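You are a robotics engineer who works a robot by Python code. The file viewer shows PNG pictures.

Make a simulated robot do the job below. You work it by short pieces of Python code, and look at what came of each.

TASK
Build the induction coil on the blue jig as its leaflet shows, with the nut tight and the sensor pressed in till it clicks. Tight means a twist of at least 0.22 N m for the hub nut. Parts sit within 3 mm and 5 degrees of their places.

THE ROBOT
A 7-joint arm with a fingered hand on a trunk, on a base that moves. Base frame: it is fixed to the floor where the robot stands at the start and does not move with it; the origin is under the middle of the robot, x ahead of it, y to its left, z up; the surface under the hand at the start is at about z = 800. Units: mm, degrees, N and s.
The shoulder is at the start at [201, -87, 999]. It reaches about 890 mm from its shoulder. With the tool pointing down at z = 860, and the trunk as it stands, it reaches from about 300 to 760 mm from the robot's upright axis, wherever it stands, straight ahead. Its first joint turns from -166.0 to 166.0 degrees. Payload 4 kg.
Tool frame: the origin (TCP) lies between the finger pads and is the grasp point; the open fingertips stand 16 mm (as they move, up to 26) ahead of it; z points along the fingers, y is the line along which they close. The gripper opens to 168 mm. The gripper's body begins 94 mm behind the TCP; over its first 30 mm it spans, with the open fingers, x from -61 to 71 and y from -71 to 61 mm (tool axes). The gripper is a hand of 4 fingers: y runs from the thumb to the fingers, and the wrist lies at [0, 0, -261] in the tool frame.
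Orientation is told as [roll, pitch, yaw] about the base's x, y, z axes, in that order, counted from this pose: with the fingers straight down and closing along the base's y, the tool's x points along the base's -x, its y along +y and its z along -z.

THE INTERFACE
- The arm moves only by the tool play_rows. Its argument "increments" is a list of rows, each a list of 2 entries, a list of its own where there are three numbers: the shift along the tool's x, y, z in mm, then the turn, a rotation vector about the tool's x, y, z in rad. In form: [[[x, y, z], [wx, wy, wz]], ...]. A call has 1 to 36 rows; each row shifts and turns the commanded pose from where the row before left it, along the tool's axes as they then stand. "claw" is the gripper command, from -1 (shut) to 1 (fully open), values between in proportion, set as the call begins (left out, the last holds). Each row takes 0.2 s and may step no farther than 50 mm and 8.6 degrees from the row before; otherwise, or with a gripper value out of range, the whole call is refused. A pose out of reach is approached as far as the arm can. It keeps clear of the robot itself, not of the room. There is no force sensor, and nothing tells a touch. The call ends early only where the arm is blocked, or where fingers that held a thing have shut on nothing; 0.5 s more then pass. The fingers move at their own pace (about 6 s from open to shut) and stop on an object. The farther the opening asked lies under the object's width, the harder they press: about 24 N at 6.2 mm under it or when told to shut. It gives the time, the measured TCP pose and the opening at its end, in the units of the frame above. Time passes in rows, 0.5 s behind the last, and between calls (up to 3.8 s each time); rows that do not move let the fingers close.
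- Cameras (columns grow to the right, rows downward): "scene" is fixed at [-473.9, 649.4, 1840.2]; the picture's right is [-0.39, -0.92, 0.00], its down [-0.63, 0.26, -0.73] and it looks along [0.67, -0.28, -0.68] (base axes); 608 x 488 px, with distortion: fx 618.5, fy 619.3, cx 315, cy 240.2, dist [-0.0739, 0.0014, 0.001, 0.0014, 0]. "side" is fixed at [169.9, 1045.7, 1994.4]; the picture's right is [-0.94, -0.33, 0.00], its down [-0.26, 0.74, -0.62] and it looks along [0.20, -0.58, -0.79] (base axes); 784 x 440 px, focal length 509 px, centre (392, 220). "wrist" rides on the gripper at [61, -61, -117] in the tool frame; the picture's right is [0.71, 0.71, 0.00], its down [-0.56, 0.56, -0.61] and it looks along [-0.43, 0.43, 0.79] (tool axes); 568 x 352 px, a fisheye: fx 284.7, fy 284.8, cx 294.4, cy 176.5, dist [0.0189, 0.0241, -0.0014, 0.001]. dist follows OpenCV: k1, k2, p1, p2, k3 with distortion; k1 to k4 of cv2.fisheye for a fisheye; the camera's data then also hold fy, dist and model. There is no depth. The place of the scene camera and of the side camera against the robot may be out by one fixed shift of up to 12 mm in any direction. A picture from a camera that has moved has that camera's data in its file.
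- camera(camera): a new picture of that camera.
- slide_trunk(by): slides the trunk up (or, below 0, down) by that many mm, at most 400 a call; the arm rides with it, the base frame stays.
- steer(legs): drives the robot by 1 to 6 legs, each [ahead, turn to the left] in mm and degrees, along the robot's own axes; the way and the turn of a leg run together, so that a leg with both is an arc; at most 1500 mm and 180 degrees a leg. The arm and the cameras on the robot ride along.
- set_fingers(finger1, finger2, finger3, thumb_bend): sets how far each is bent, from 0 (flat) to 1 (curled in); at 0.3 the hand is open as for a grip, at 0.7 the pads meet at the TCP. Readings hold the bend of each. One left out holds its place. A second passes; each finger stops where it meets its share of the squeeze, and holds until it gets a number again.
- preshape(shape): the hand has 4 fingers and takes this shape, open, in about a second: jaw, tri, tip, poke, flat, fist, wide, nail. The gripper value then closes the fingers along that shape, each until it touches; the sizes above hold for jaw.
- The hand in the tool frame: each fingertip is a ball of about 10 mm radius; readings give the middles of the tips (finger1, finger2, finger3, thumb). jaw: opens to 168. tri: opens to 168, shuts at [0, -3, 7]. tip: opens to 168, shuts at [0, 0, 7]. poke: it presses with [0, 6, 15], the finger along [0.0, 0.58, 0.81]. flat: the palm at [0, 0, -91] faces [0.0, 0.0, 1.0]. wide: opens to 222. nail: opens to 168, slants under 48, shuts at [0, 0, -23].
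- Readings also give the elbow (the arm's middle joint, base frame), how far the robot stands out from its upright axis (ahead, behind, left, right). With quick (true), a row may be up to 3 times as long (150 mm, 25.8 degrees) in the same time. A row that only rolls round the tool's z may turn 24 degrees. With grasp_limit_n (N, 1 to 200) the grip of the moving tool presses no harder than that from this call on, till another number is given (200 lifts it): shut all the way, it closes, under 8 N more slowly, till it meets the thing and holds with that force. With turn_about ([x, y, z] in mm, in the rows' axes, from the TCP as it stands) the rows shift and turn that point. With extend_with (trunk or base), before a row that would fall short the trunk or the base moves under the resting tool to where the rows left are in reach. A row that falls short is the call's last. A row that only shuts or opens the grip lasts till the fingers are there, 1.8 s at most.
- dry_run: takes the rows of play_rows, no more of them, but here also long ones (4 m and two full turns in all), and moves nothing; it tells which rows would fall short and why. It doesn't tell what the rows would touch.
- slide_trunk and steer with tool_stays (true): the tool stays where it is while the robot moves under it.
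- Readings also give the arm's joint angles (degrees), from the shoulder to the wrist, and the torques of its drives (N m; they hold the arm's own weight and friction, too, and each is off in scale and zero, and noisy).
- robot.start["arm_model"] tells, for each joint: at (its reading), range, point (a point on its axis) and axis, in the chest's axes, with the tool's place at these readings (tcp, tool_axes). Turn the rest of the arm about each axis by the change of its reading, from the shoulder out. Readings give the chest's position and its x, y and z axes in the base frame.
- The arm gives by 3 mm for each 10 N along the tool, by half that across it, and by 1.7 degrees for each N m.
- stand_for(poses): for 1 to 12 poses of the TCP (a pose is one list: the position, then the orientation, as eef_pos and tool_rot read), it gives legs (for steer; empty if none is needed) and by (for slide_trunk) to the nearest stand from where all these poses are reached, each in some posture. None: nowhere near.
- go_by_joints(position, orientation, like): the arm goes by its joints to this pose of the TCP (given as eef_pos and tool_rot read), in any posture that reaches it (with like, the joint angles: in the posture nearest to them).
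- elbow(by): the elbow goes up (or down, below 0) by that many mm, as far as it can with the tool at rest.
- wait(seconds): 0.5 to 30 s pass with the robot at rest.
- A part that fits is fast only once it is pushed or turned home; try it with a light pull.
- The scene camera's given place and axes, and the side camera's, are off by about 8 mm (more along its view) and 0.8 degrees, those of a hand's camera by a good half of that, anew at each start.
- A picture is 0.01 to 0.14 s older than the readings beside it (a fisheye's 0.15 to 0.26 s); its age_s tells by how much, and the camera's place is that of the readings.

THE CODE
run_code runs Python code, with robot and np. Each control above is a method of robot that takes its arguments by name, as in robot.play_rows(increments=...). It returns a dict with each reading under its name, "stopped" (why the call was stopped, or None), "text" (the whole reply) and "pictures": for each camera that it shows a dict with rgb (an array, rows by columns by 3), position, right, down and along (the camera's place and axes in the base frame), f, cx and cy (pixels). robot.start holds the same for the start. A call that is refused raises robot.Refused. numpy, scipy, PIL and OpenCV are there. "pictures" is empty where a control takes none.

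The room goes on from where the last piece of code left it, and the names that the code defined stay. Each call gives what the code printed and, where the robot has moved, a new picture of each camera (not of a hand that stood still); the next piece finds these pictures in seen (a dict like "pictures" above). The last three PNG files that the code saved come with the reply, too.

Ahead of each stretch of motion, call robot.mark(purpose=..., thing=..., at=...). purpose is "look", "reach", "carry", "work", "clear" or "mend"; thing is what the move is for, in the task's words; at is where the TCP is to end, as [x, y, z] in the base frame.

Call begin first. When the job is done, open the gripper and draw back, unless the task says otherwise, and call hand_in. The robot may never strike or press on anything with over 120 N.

Request:
begin()

```text
The code runs in /workdir/runs/start0.
time_s: 0.0
eef_pos: [368.3, 125.6, 1118.3]
tool_rot: [-0.1, 0.0, 0.0]
finger_gap: 168.0
shape: jaw
bend: [0.3, 0.3, 0.3, 0.3]
fingertips: [[92.7, -0.9, 6.8], [-1.1, 92.5, 6.8], [-92.3, 0.6, 7.0], [0.2, -93.1, 7.0]]
joint angles: [31.7, -78.4, -10.7, 100.7, -17.8, 90.0, -25.5]
joint torques: [0.03, -0.28, -6.07, -6.37, 0.0, 0.05, -0.02]
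elbow: [193.4, -99.6, 1343.2]
trunk travel left (down, up): [-563.0, 27.0]
robot x, y, heading: [2.6, 2.2, -0.3]
stands out: [474.0, 255.0, 267.0, 267.0]
chest position: [-0.5, -0.5, 1078.9]
chest axes: [[1.0, 0.0, 0.0], [0.0, 1.0, 0.0], [0.0, 0.0, 1.0]]
at 0 s; pictures: scene, wrist, side
```

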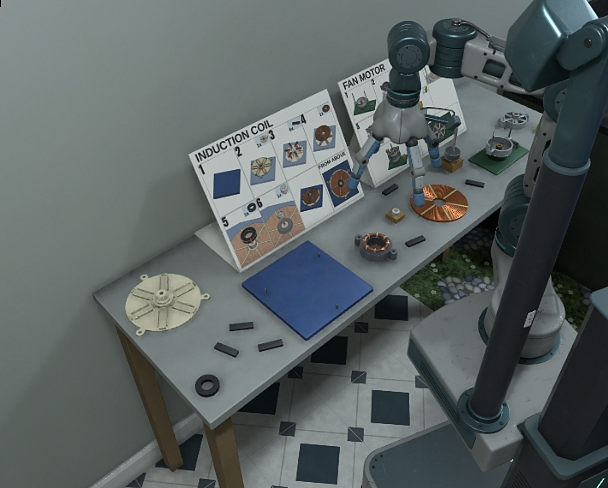

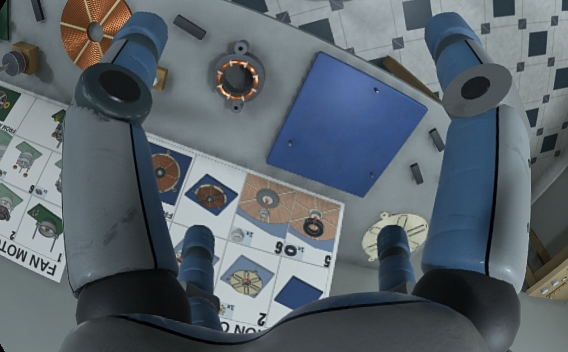

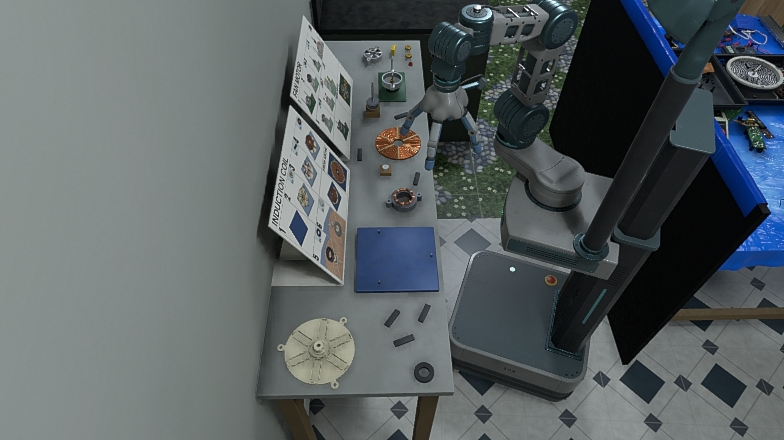

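```python
from PIL import Image
import cv2, json
P=robot.start['pictures']
for k,v in P.items():
    print(k,{a:(b if a!='rgb' else b.shape) for a,b in v.items()})
print({k:v for k,v in robot.start.items() if k not in('pictures',)})
def crop(img,box,s,name):
    x0,y0,x1,y1=box
    im=Image.fromarray(np.asarray(img).astype(np.uint8)).crop(box).resize((int((x1-x0)*s),int((y1-y0)*s)),Image.LANCZOS)
    im.save(name)
crop(P['scene']['rgb'],(180,80,380,280),5,'a.png')
crop(P['wrist']['rgb'][::-1,::-1],(200,20,440,220),5,'b.png')
crop(P['side']['rgb'],(250,0,460,420),3,'c.png')
```

```text
scene {'position': array([-473.9,  649.4, 1840.2]), 'right': array([-0.3852, -0.9228,  0.    ]), 'down': array([-0.6299,  0.2629, -0.7308]), 'along': array([ 0.6744, -0.2815, -0.6826]), 'f': 618.5, 'cx': 315.0, 'cy': 240.2, 'fy': 619.3, 'dist': array([-0.0739,  0.0014,  0.001 ,  0.0014,  0.    ]), 'model': 'radial', 'age_s': 0.029, 'rgb': (488, 608, 3)}
wrist {'position': array([ 307.1,   63.2, 1235.2]), 'right': array([-0.7073,  0.7069, -0.0011]), 'down': array([0.5571, 0.5583, 0.6148]), 'along': array([ 0.4353,  0.4342, -0.7886]), 'f': 284.7, 'cx': 294.4, 'cy': 176.5, 'fy': 284.8, 'dist': array([ 0.0189,  0.0241, -0.0014,  0.001 ]), 'model': 'fisheye', 'age_s': 0.235, 'rgb': (352, 568, 3)}
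side {'position': array([ 169.9, 1045.7, 1994.4]), 'right': array([-0.9432, -0.3322,  0.    ]), 'down': array([-0.262 ,  0.7437, -0.6151]), 'along': array([ 0.2043, -0.5801, -0.7885]), 'f': 508.7, 'cx': 392.0, 'cy': 220.0, 'age_s': 0.019, 'rgb': (440, 784, 3)}
{'stopped': None, 'text': 'time_s: 0.0\neef_pos: [368.3, 125.6, 1118.3]\ntool_rot: [-0.1, 0.0, 0.0]\nfinger_gap: 168.0\nshape: jaw\nbend: [0.3, 0.3, 0.3, 0.3]\nfingertips: [[92.7, -0.9, 6.8], [-1.1, 92.5, 6.8], [-92.3, 0.6, 7.0], [0.2, -93.1, 7.0]]\njoint angles: [31.7, -78.4, -10.7, 100.7, -17.8, 90.0, -25.5]\njoint torques: [0.03, -0.28, -6.07, -6.37, 0.0, 0.05, -0.02]\nelbow: [193.4, -99.6, 1343.2]\ntrunk travel left (down, up): [-563.0, 27.0]\nrobot x, y, heading: [2.6, 2.2, -0.3]\nstands out: [474.0, 255.0, 267.0, 267.0]\nchest position: [-0.5, -0.5, 1078.9]\nchest axes: [[1.0, 0.0, 0.0], [0.0, 1.0, 0.0], [0.0, 0.0, 1.0]]', 'time_s': 0.0, 'eef_pos': [368.3, 125.6, 1118.3], 'tool_rot': [-0.1, 0.0, 0.0], 'finger_gap': 168.0, 'shape': 'jaw', 'bend': [0.3, 0.3, 0.3, 0.3], 'fingertips': [[92.7, -0.9, 6.8], [-1.1, 92.5, 6.8], [-92.3, 0.6, 7.0], [0.2, -93.1, 7.0]], 'joint angles': [31.7, -78.4, -10.7, 100.7, -17.8, 90.0, -25.5], 'joint torques': [0.03, -0.28, -6.07, -6.37, 0.0, 0.05, -0.02], 'elbow': [193.4, -99.6, 1343.2], 'trunk travel left (down, up)': [-563.0, 27.0], 'robot x, y, heading': [2.6, 2.2, -0.3], 'stands out': [474.0, 255.0, 267.0, 267.0], 'chest position': [-0.5, -0.5, 1078.9], 'chest axes': [[1.0, 0.0, 0.0], [0.0, 1.0, 0.0], [0.0, 0.0, 1.0]], 'arm_model': {'at': [31.7, -78.39, -10.72, 100.73, -17.77, 89.99, -25.54], 'range': [[-164.0, 164.0], [-135.0, 135.0], [-84.0, 118.0], [2.0, 147.0], [-84.0, 84.0], [-115.0, 115.0], [-172.0, 172.0]], 'point': [[60.0, 0.0, -159.7], [201.2, -87.3, -79.7], [201.2, -87.3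, 0.1], [192.0, -97.1, 264.4], [337.1, 56.8, 300.4], [369.3, 124.4, 300.4], [369.3, 124.4, 230.4]], 'axis': [[0.0, 0.0, -1.0], [0.0, 0.0, -1.0], [-0.7277, 0.6859, 0.0], [-0.7277, 0.6859, 0.0], [0.0, 0.0, -1.0], [-0.9023, 0.4311, 0.0], [0.0, 0.0001, -1.0]], 'slides': [False, False, False, False, False, False, False], 'tcp': [369.3, 124.4, 39.6], 'tool_axes': [[-1.0, -0.0002, 0.0], [-0.0002, 1.0, 0.0001], [0.0, 0.0001, -1.0]]}}
at 0 s; pictures: a.png, b.png, c.png
```

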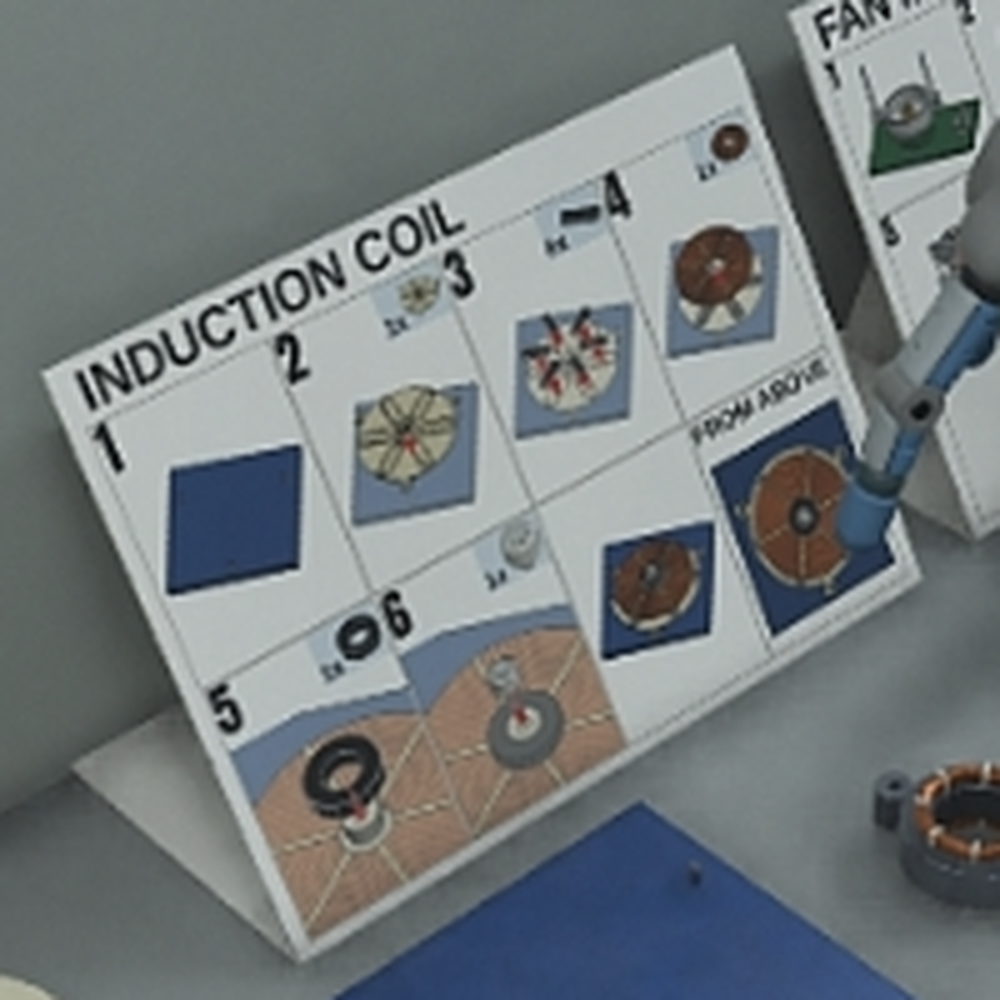

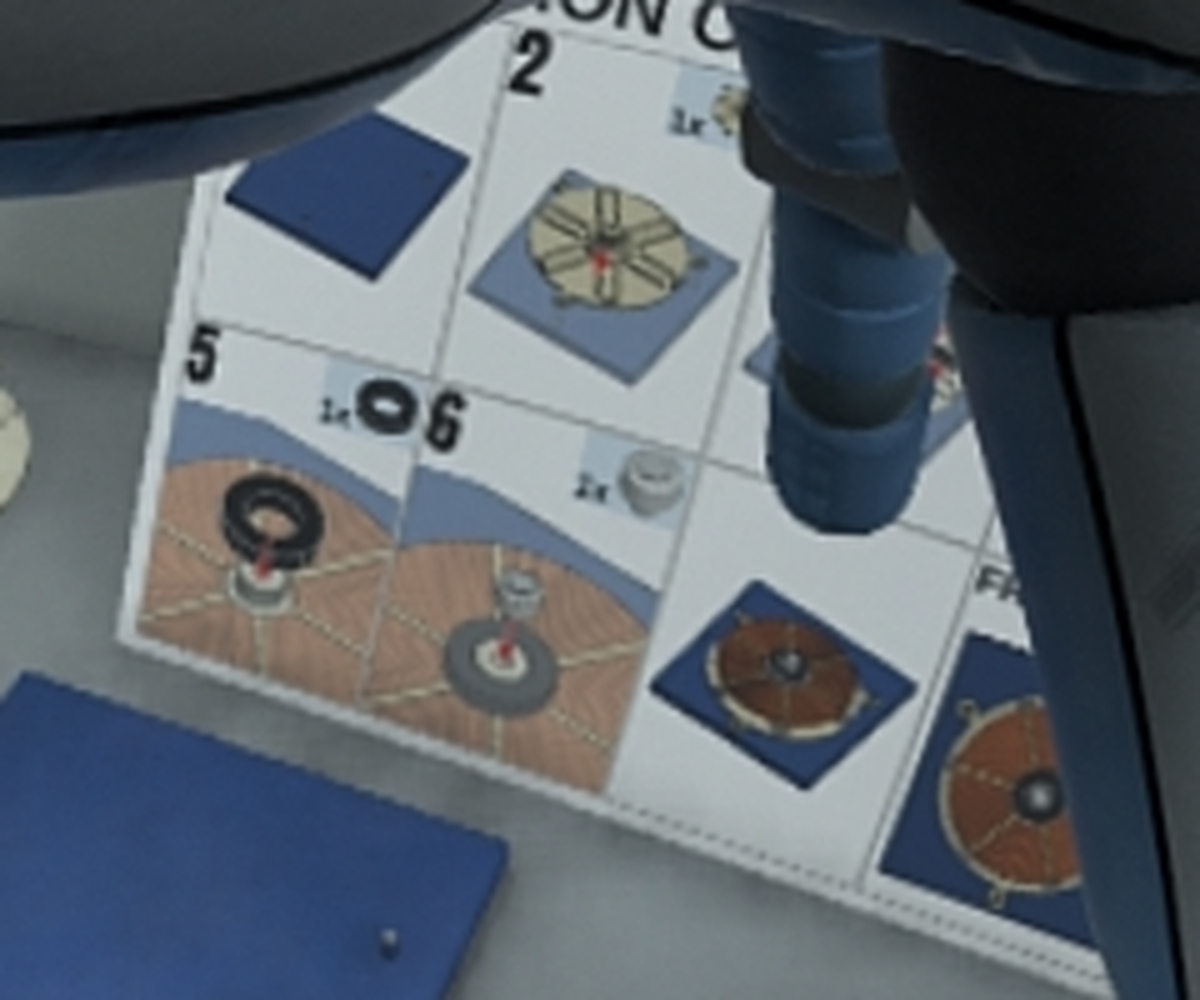

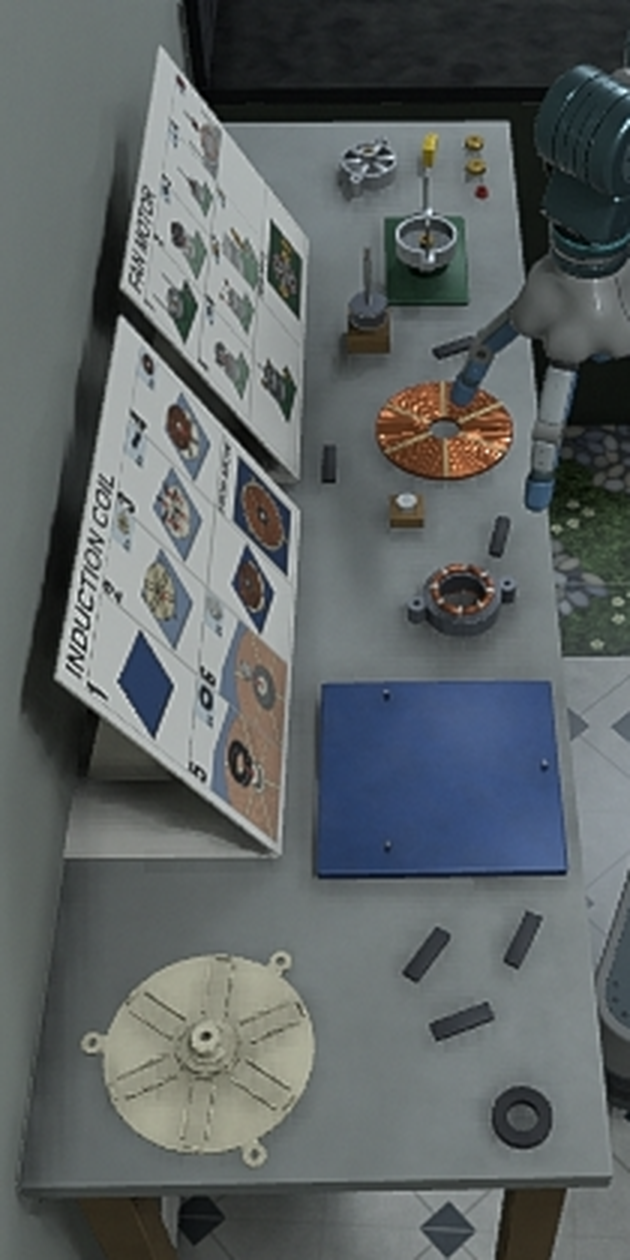

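```python
from scipy.spatial.transform import Rotation as Rot
def proj(c,X):
    X=np.atleast_2d(np.asarray(X,float))
    d=X-np.asarray(c['position'])
    x=d@np.asarray(c['right']);y=d@np.asarray(c['down']);z=d@np.asarray(c['along'])
    m=c.get('model');f=c['f'];fy=c.get('fy',f)
    if m=='fisheye':
        r=np.hypot(x,y);th=np.arctan2(r,z);k=c['dist']
        td=th*(1+k[0]*th**2+k[1]*th**4+k[2]*th**6+k[3]*th**8)
        s=td/np.maximum(r,1e-9);u=x*s;v=y*s
    else:
        u=x/z;v=y/z
        if m=='radial':
            k1,k2,p1,p2,k3=c['dist'];r2=u*u+v*v;g=1+k1*r2+k2*r2**2+k3*r2**3
            u,v=u*g+2*p1*u*v+p2*(r2+2*u*u),v*g+p1*(r2+2*v*v)+2*p2*u*v
    return np.stack([c['cx']+f*u,c['cy']+fy*v],1)
def ray(c,uv):
    uv=np.atleast_2d(np.asarray(uv,float));f=c['f'];fy=c.get('fy',f);m=c.get('model')
    K=np.array([[f,0,c['cx']],[0,fy,c['cy']],[0,0,1]])
    if m=='fisheye':
        u=(uv[:,0]-c['cx'])/f;v=(uv[:,1]-c['cy'])/fy;td=np.hypot(u,v);th=td.copy();k=c['dist']
        for i in range(30):
            th=th-(th*(1+k[0]*th**2+k[1]*th**4+k[2]*th**6+k[3]*th**8)-td)/(1+3*k[0]*th**2+5*k[1]*th**4+7*k[2]*th**6+9*k[3]*th**8)
        s=np.sin(th)/np.maximum(td,1e-9);d=np.stack([u*s,v*s,np.cos(th)],1)
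    else:
        n=cv2.undistortPoints(uv.reshape(-1,1,2),K,np.asarray(c['dist']) if m=='radial' else None).reshape(-1,2)
        d=np.c_[n,np.ones(len(n))]
    D=d@np.array([c['right'],c['down'],c['along']])
    return D/np.linalg.norm(D,axis=1)[:,None]
def onz(c,uv,z):
    D=ray(c,uv);p=np.asarray(c['position']);t=(z-p[2])/D[:,2]
    return p+D*t[:,None]
def tri(obs):
    A=np.zeros((3,3));b=np.zeros(3)
    for c,uv in obs:
        d=ray(c,uv)[0];M=np.eye(3)-np.outer(d,d);A+=M;b+=M@np.asarray(c['position'])
    X=np.linalg.solve(A,b)
    return X,[float(np.linalg.norm(proj(c,X)[0]-uv).round(2)) for c,uv in obs]
def ortho(c,x0,x1,y0,y1,z,s,name=None,grid=50):
    # image up = +x, image left = +y
    xs=np.arange(x1,x0,-1/s);ys=np.arange(y1,y0,-1/s)
    Y,X=np.meshgrid(ys,xs)
    uv=proj(c,np.stack([X.ravel(),Y.ravel(),np.full(X.size,z)],1)).reshape(*X.shape,2).astype(np.float32)
    im=cv2.remap(np.asarray(c['rgb']).astype(np.float32),uv[...,0],uv[...,1],cv2.INTER_CUBIC).clip(0,255).astype(np.uint8)
    if grid:
        for x in np.arange(np.ceil(x0/grid)*grid,x1,grid):
            r=int(round((x1-x)*s));cv2.line(im,(0,r),(12,r),(255,255,0),1);cv2.putText(im,str(int(x)),(13,r+4),0,0.4,(255,255,0),1)
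            for y in np.arange(np.ceil(y0/grid)*grid,y1,grid):
                q=int(round((y1-y)*s));cv2.drawMarker(im,(q,r),(255,255,0),cv2.MARKER_CROSS,5,1)
        for y in np.arange(np.ceil(y0/grid)*grid,y1,grid):
            q=int(round((y1-y)*s));cv2.line(im,(q,0),(q,12),(255,255,0),1);cv2.putText(im,str(int(y)),(q-10,24),0,0.4,(255,255,0),1)
    if name: Image.fromarray(im).save(name)
    return im
def avg(cam,n=8):
    a=[robot.camera(camera=cam)['pictures'][cam] for i in range(n)]
    c=dict(a[-1]);c['rgb']=np.mean([x['rgb'].astype(float) for x in a],0)
    c['sd']=float(np.std([x['rgb'].astype(float) for x in a],0).mean())
    return c
S0={k:avg(k) for k in('scene','side','wrist')}
print([S0[k]['sd'] for k in S0])
print(robot.camera(camera='side')['text'])
ortho(S0['scene'],100,900,-700,800,800,1,'a.png',100)
ortho(S0['side'],100,900,-700,800,800,1,'b.png',100)
ortho(S0['wrist'],100,900,-700,800,800,1,'c.png',100)
```

```text
[0.707938556856932, 0.6899418152952553, 3.1502777933488093]
taken
at 0 s; pictures: a.png, b.png, c.png
```

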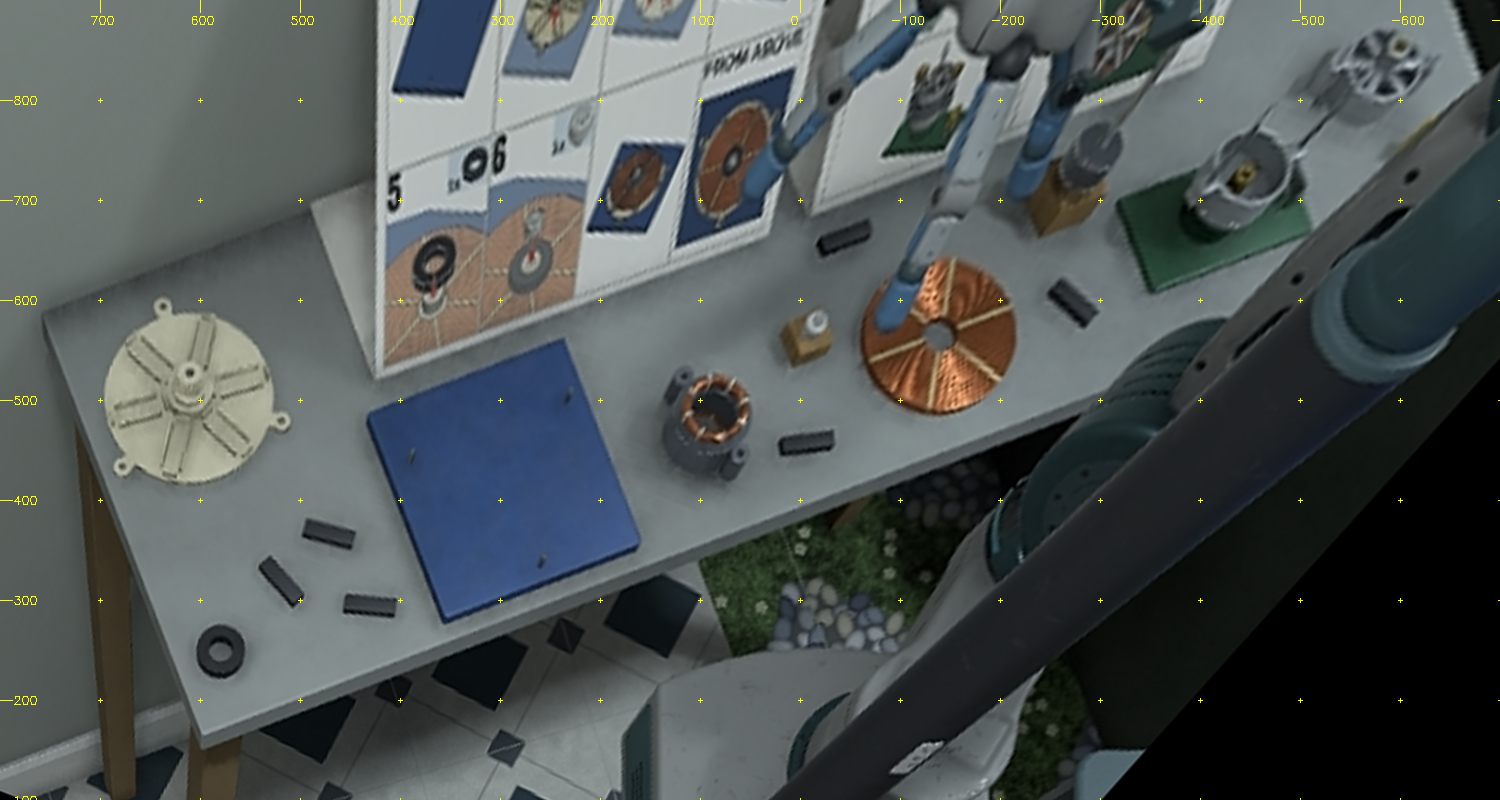

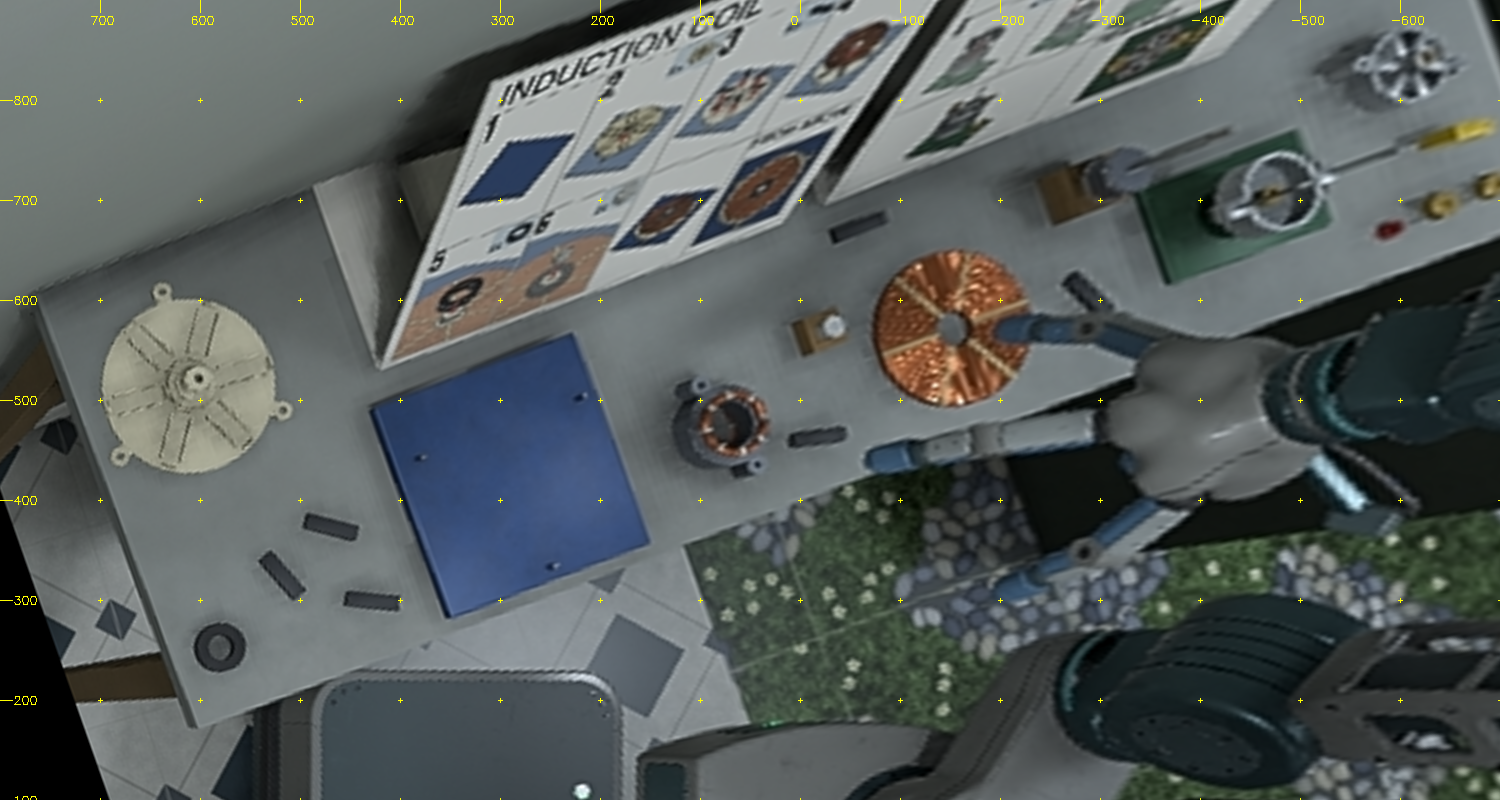

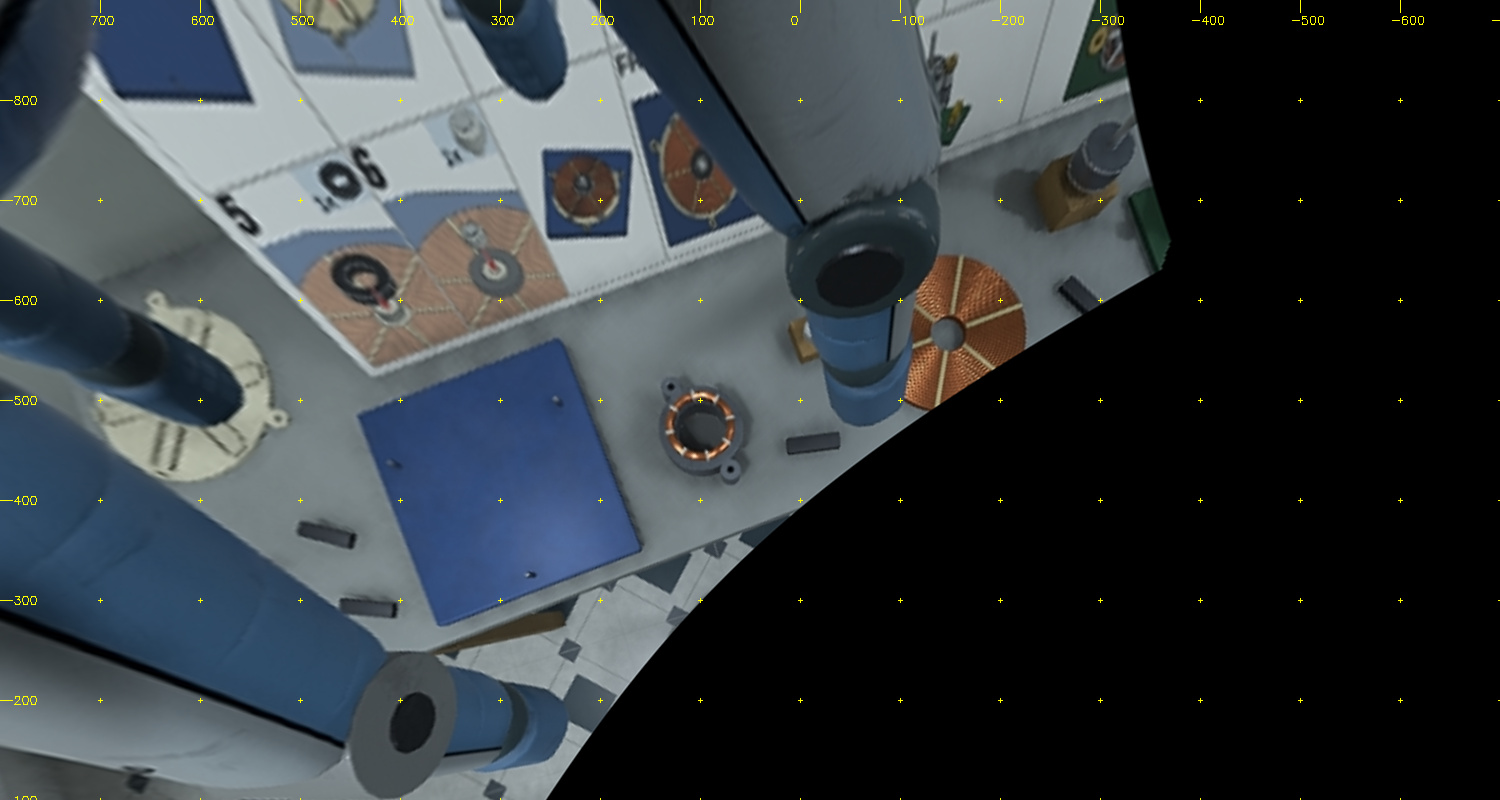

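```python
def cropa(img,box,s,interp=Image.BICUBIC):
    x0,y0,x1,y1=box
    return np.asarray(Image.fromarray(np.asarray(img).clip(0,255).astype(np.uint8)).crop(box).resize((int((x1-x0)*s),int((y1-y0)*s)),interp))
def hcat(*ims):
    h=max(i.shape[0] for i in ims)
    return np.hstack([np.pad(i,((0,h-i.shape[0]),(0,4),(0,0))) for i in ims])
def vcat(*ims):
    w=max(i.shape[1] for i in ims)
    return np.vstack([np.pad(i,((0,4),(0,w-i.shape[1]),(0,0))) for i in ims])
def save(im,n): Image.fromarray(im).save(n)
save(hcat(cropa(S0['scene']['rgb'],(118,262,218,344),8),cropa(S0['side']['rgb'],(272,310,362,394),8)),'a.png')
save(hcat(cropa(S0['scene']['rgb'],(375,175,490,252),8),cropa(S0['side']['rgb'],(350,120,430,192),8)),'b.png')
save(hcat(cropa(S0['scene']['rgb'],(188,315,290,402),8),cropa(S0['side']['rgb'],(378,298,442,390),8)),'c.png')
```

```text
at 0 s; pictures: a.png, b.png, c.png
```

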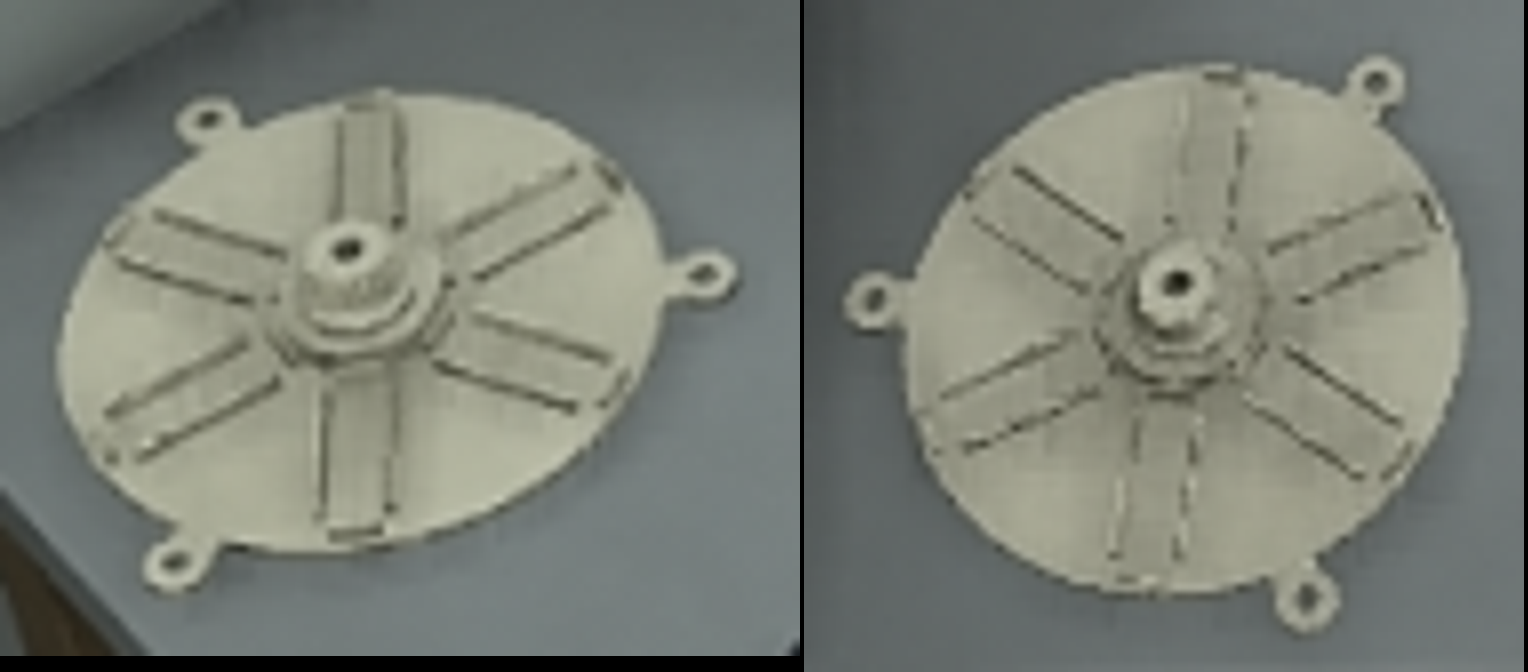

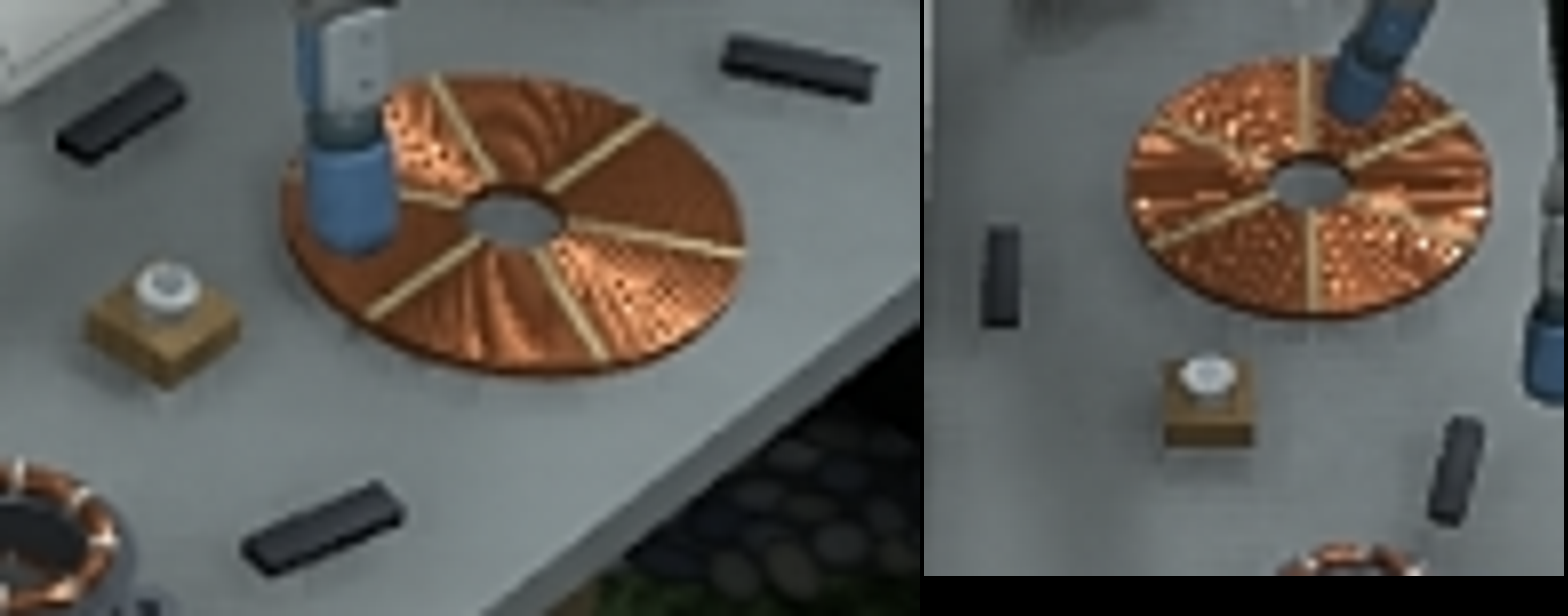

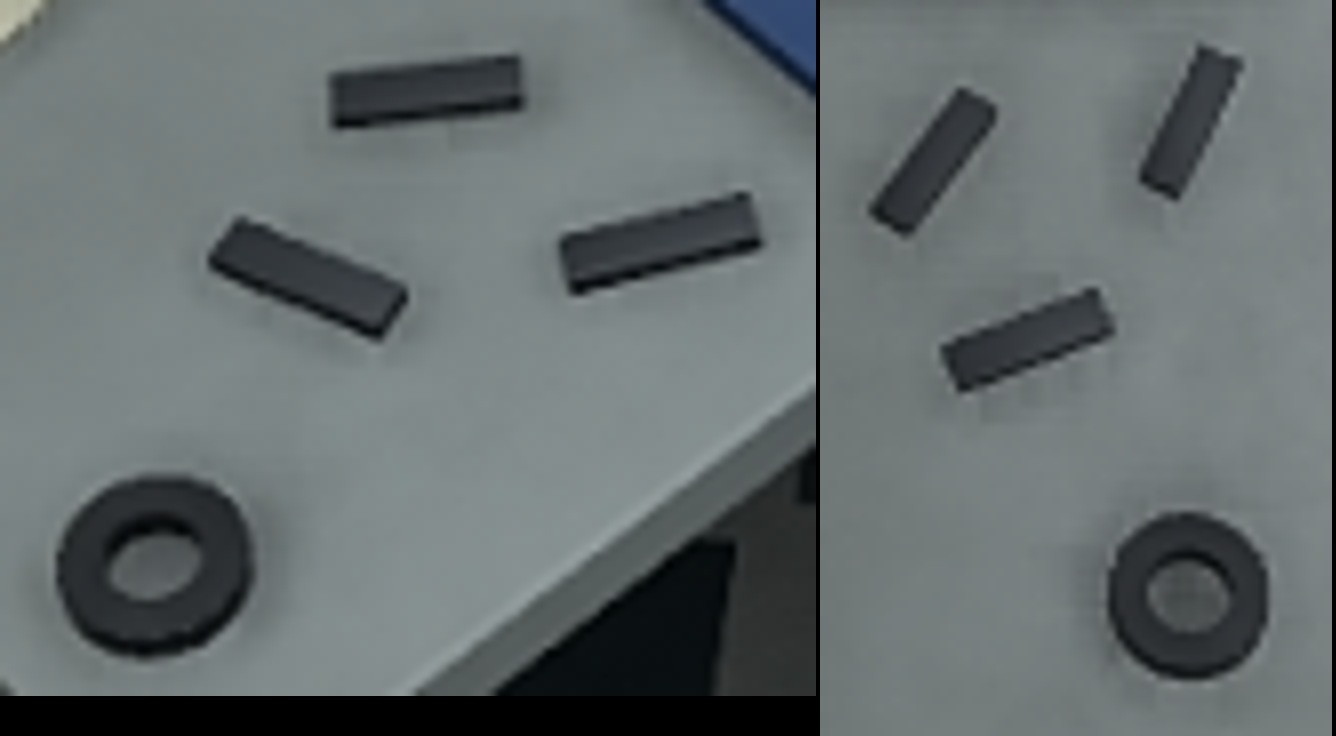

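```python
def gridcrop(img,box,s,step=10):
    im=cropa(img,box,s).copy();x0,y0,x1,y1=box
    for x in range(int(np.ceil(x0/step)*step),x1,step):
        q=int((x-x0+.5)*s);cv2.line(im,(q,0),(q,8),(255,255,0),1);cv2.putText(im,str(x),(q-12,20),0,0.4,(255,255,0),1)
    for y in range(int(np.ceil(y0/step)*step),y1,step):
        q=int((y-y0+.5)*s);cv2.line(im,(0,q),(8,q),(255,255,0),1);cv2.putText(im,str(y),(10,q+4),0,0.4,(255,255,0),1)
    return im
save(gridcrop(S0['scene']['rgb'],(235,225,405,345),8),'a.png')
save(gridcrop(S0['side']['rgb'],(335,180,455,300),8),'b.png')
save(gridcrop(S0['wrist']['rgb'],(160,0,460,240),5),'c.png')
for ps in ([[505,610,830,0,0,0]],[[505,610,830,0,0,45]],[[505,610,830,0,0,0],[600,-280,790,0,0,0],[665,-50,790,0,0,0],[250,580,810,0,0,0],[420,297,830,0,0,0]]):
    try:
        r=robot.stand_for(poses=ps);print(r['text'])
    except Exception as e: print('ERR',e)
print([a for a in dir(robot) if not a.startswith('_')])
```

```text
legs: [[0.0, 76.0], [309.2, 0.0], [0.0, -76.0]]
by: 0.0
legs: [[0.0, 76.0], [309.2, 0.0], [0.0, -76.0]]
by: 0.0
legs: [[0.0, 45.0], [212.1, 0.0], [0.0, -30.0]]
by: 0.0
['Refused', 'start']
at 0 s; pictures: scene, wrist, side, a.png, b.png, c.png
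```

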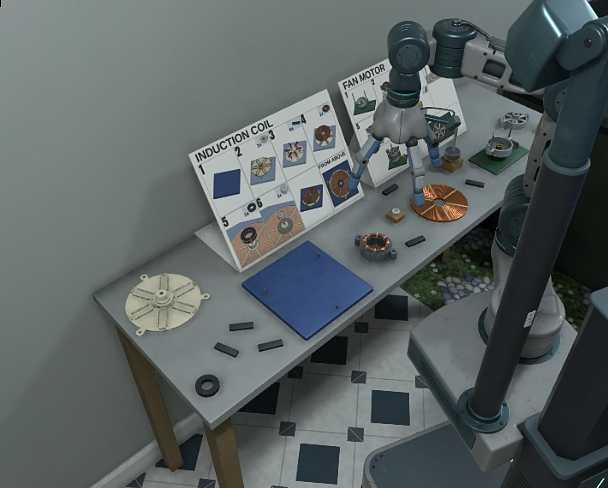

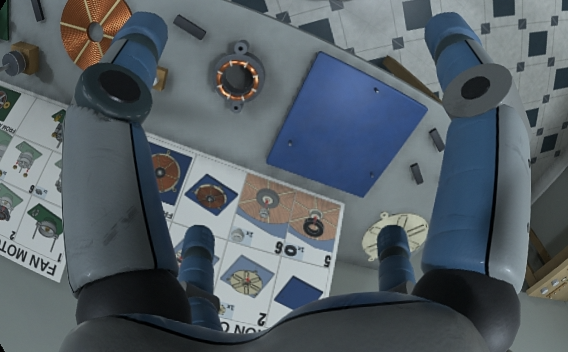

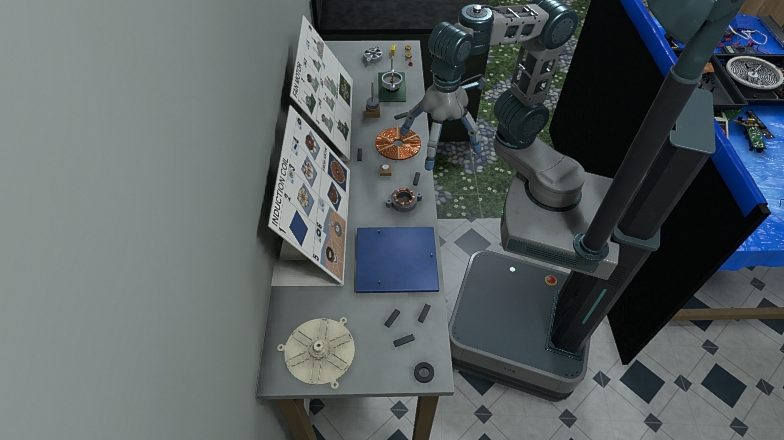

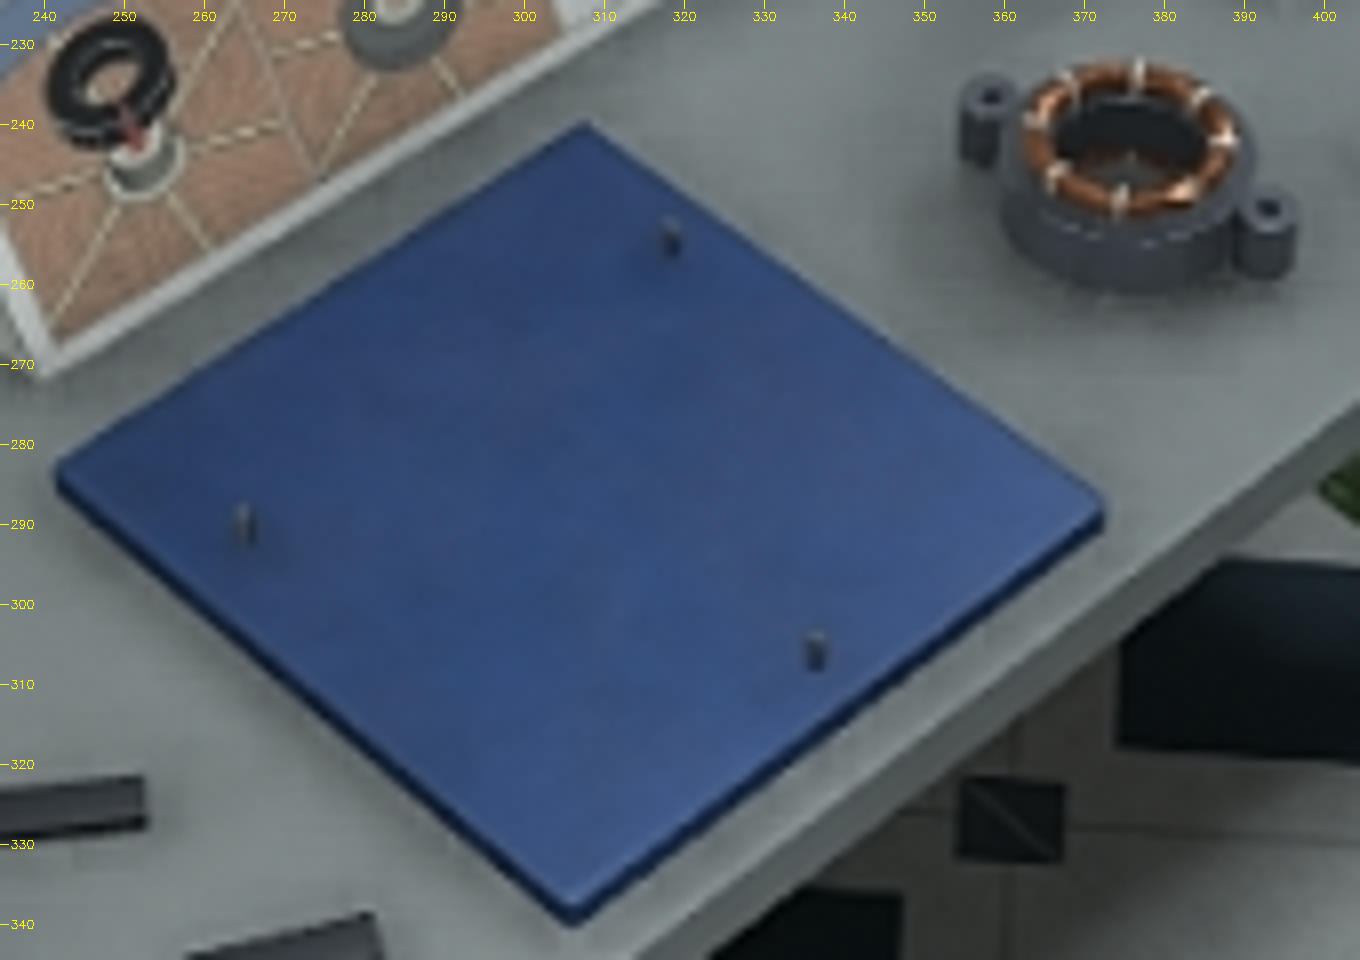

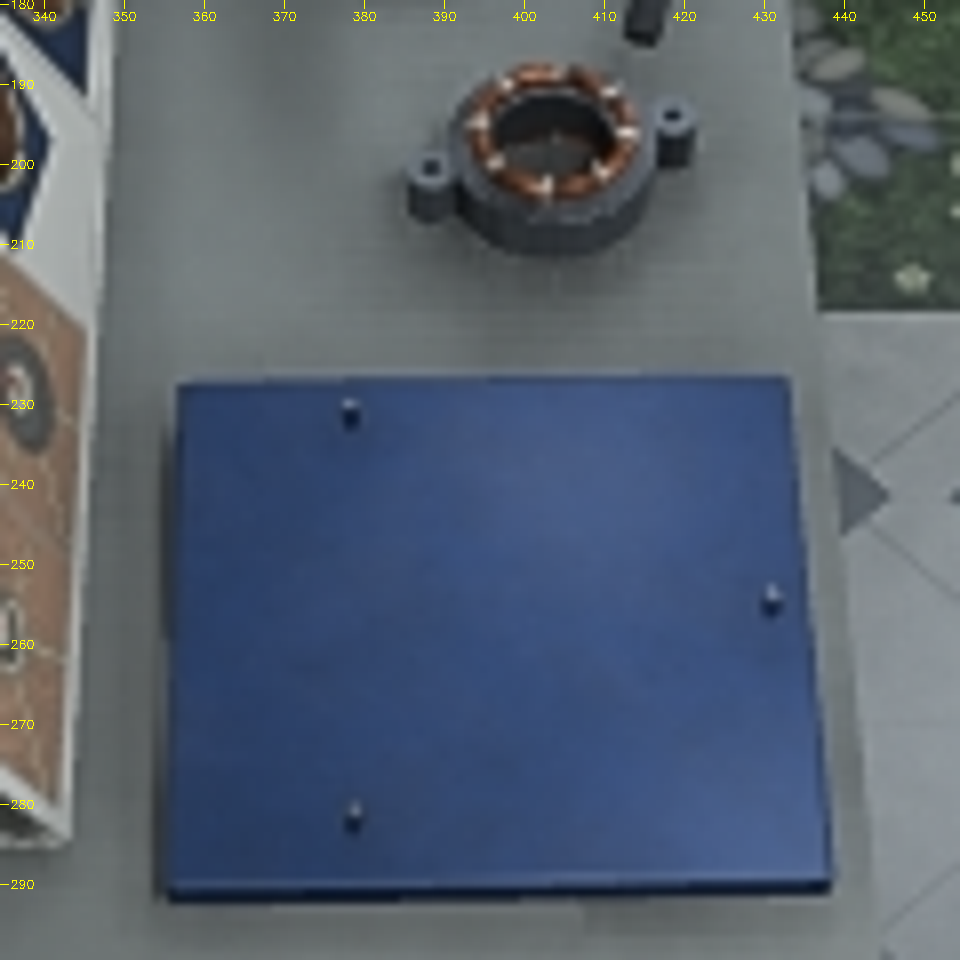

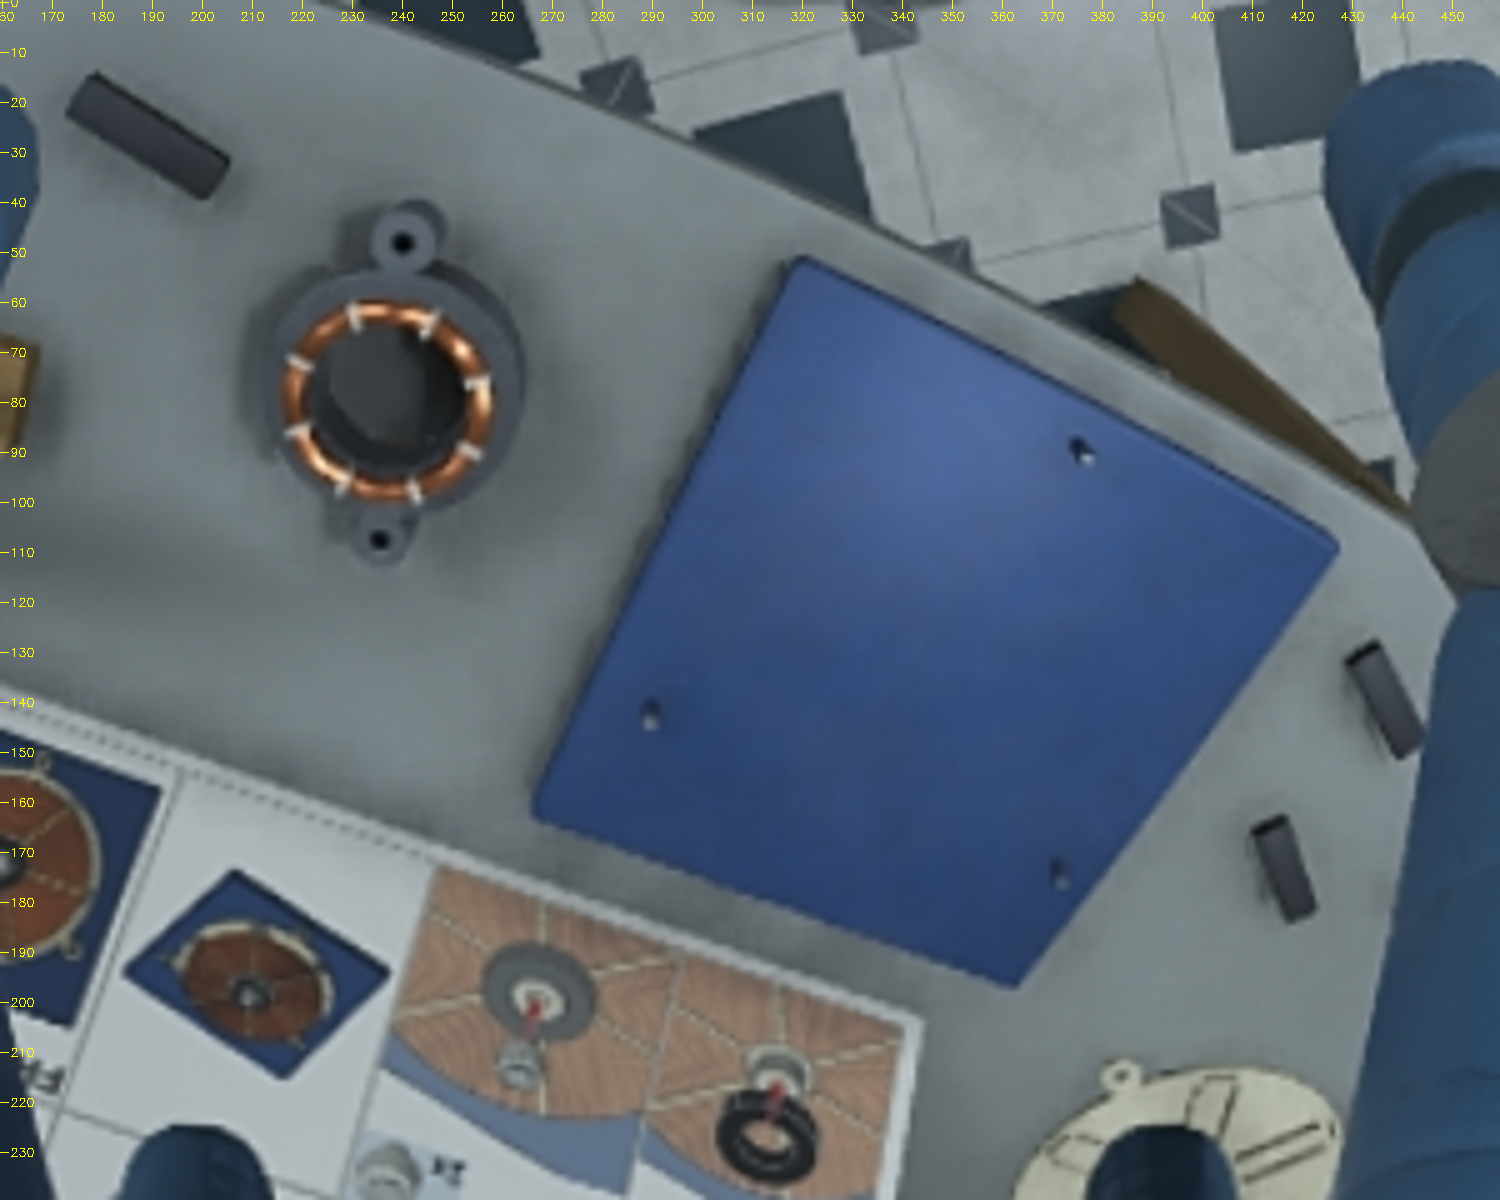

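```python
R0=np.diag([-1.,1,-1])
def Rtool(rpy): return Rot.from_euler('xyz',rpy,degrees=True).as_matrix()@R0
def tipsW(r): return np.array(r['eef_pos'])+np.array(r['fingertips'])@Rtool(r['tool_rot']).T
def overlay(c,box,s,pts,col=(255,0,0),rad=None,step=10):
    im=gridcrop(c['rgb'],box,s,step)
    pts=np.atleast_2d(pts)
    for X,p in zip(pts,proj(c,pts)):
        q=(int((p[0]-box[0]+.5)*s),int((p[1]-box[1]+.5)*s))
        if rad: cv2.circle(im,q,int(rad*c['f']/np.linalg.norm(X-c['position'])*s),col,1)
        cv2.circle(im,q,1,col,-1)
    return im
T=tipsW(robot.start)
save(hcat(overlay(S0['scene'],(335,85,455,215),7,T,rad=10),overlay(S0['side'],(390,70,495,180),7,T,rad=10)),'a.png')
save(overlay(S0['wrist'],(0,0,568,352),2.5,T,rad=10,step=50),'b.png')
print('chest corner',tri([(S0['scene'],(411,332)),(S0['side'],(503,235))]))
print('panel',onz(S0['side'],[(624,363),(550,140)],0))
print('base',onz(S0['side'],[(478,252),(450,338),(583,385)],200))
print('leaflet top',tri([(S0['scene'],(188,154)),(S0['side'],(268,226))]),tri([(S0['scene'],(326.5,89)),(S0['side'],(290,104))]))
print('leaflet bottom',tri([(S0['scene'],(240,272)),(S0['side'],(343,285))]),tri([(S0['scene'],(364,195)),(S0['side'],(350,170))]))
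save(cropa(S0['wrist']['rgb'][::-1,::-1],(320,130,440,220),12),'c.png')
```

```text
chest corner (array([156.477551  , 181.13103826, 885.12469868]), [1.13, 0.87])
panel [[ -451.42051536   -38.29323459     0.        ]
 [   33.09710324 -1261.4235876      0.        ]]
base [[ 231.42661949 -233.0340931   200.        ]
 [ 239.24455891  187.28276574  200.        ]
 [-256.57684517  203.71050473  200.        ]]
leaflet top (array([ 676.87631773,  471.11565697, 1051.93661545]), [2.51, 2.44]) (array([ 816.17201069,   74.29383656, 1059.20854389]), [3.95, 3.64])
leaflet bottom (array([531.52987126, 419.96353468, 791.42333852]), [1.14, 1.04]) (array([672.25953013,  25.50266285, 799.73274853]), [1.94, 1.66])
at 0 s; pictures: a.png, b.png, c.png
```

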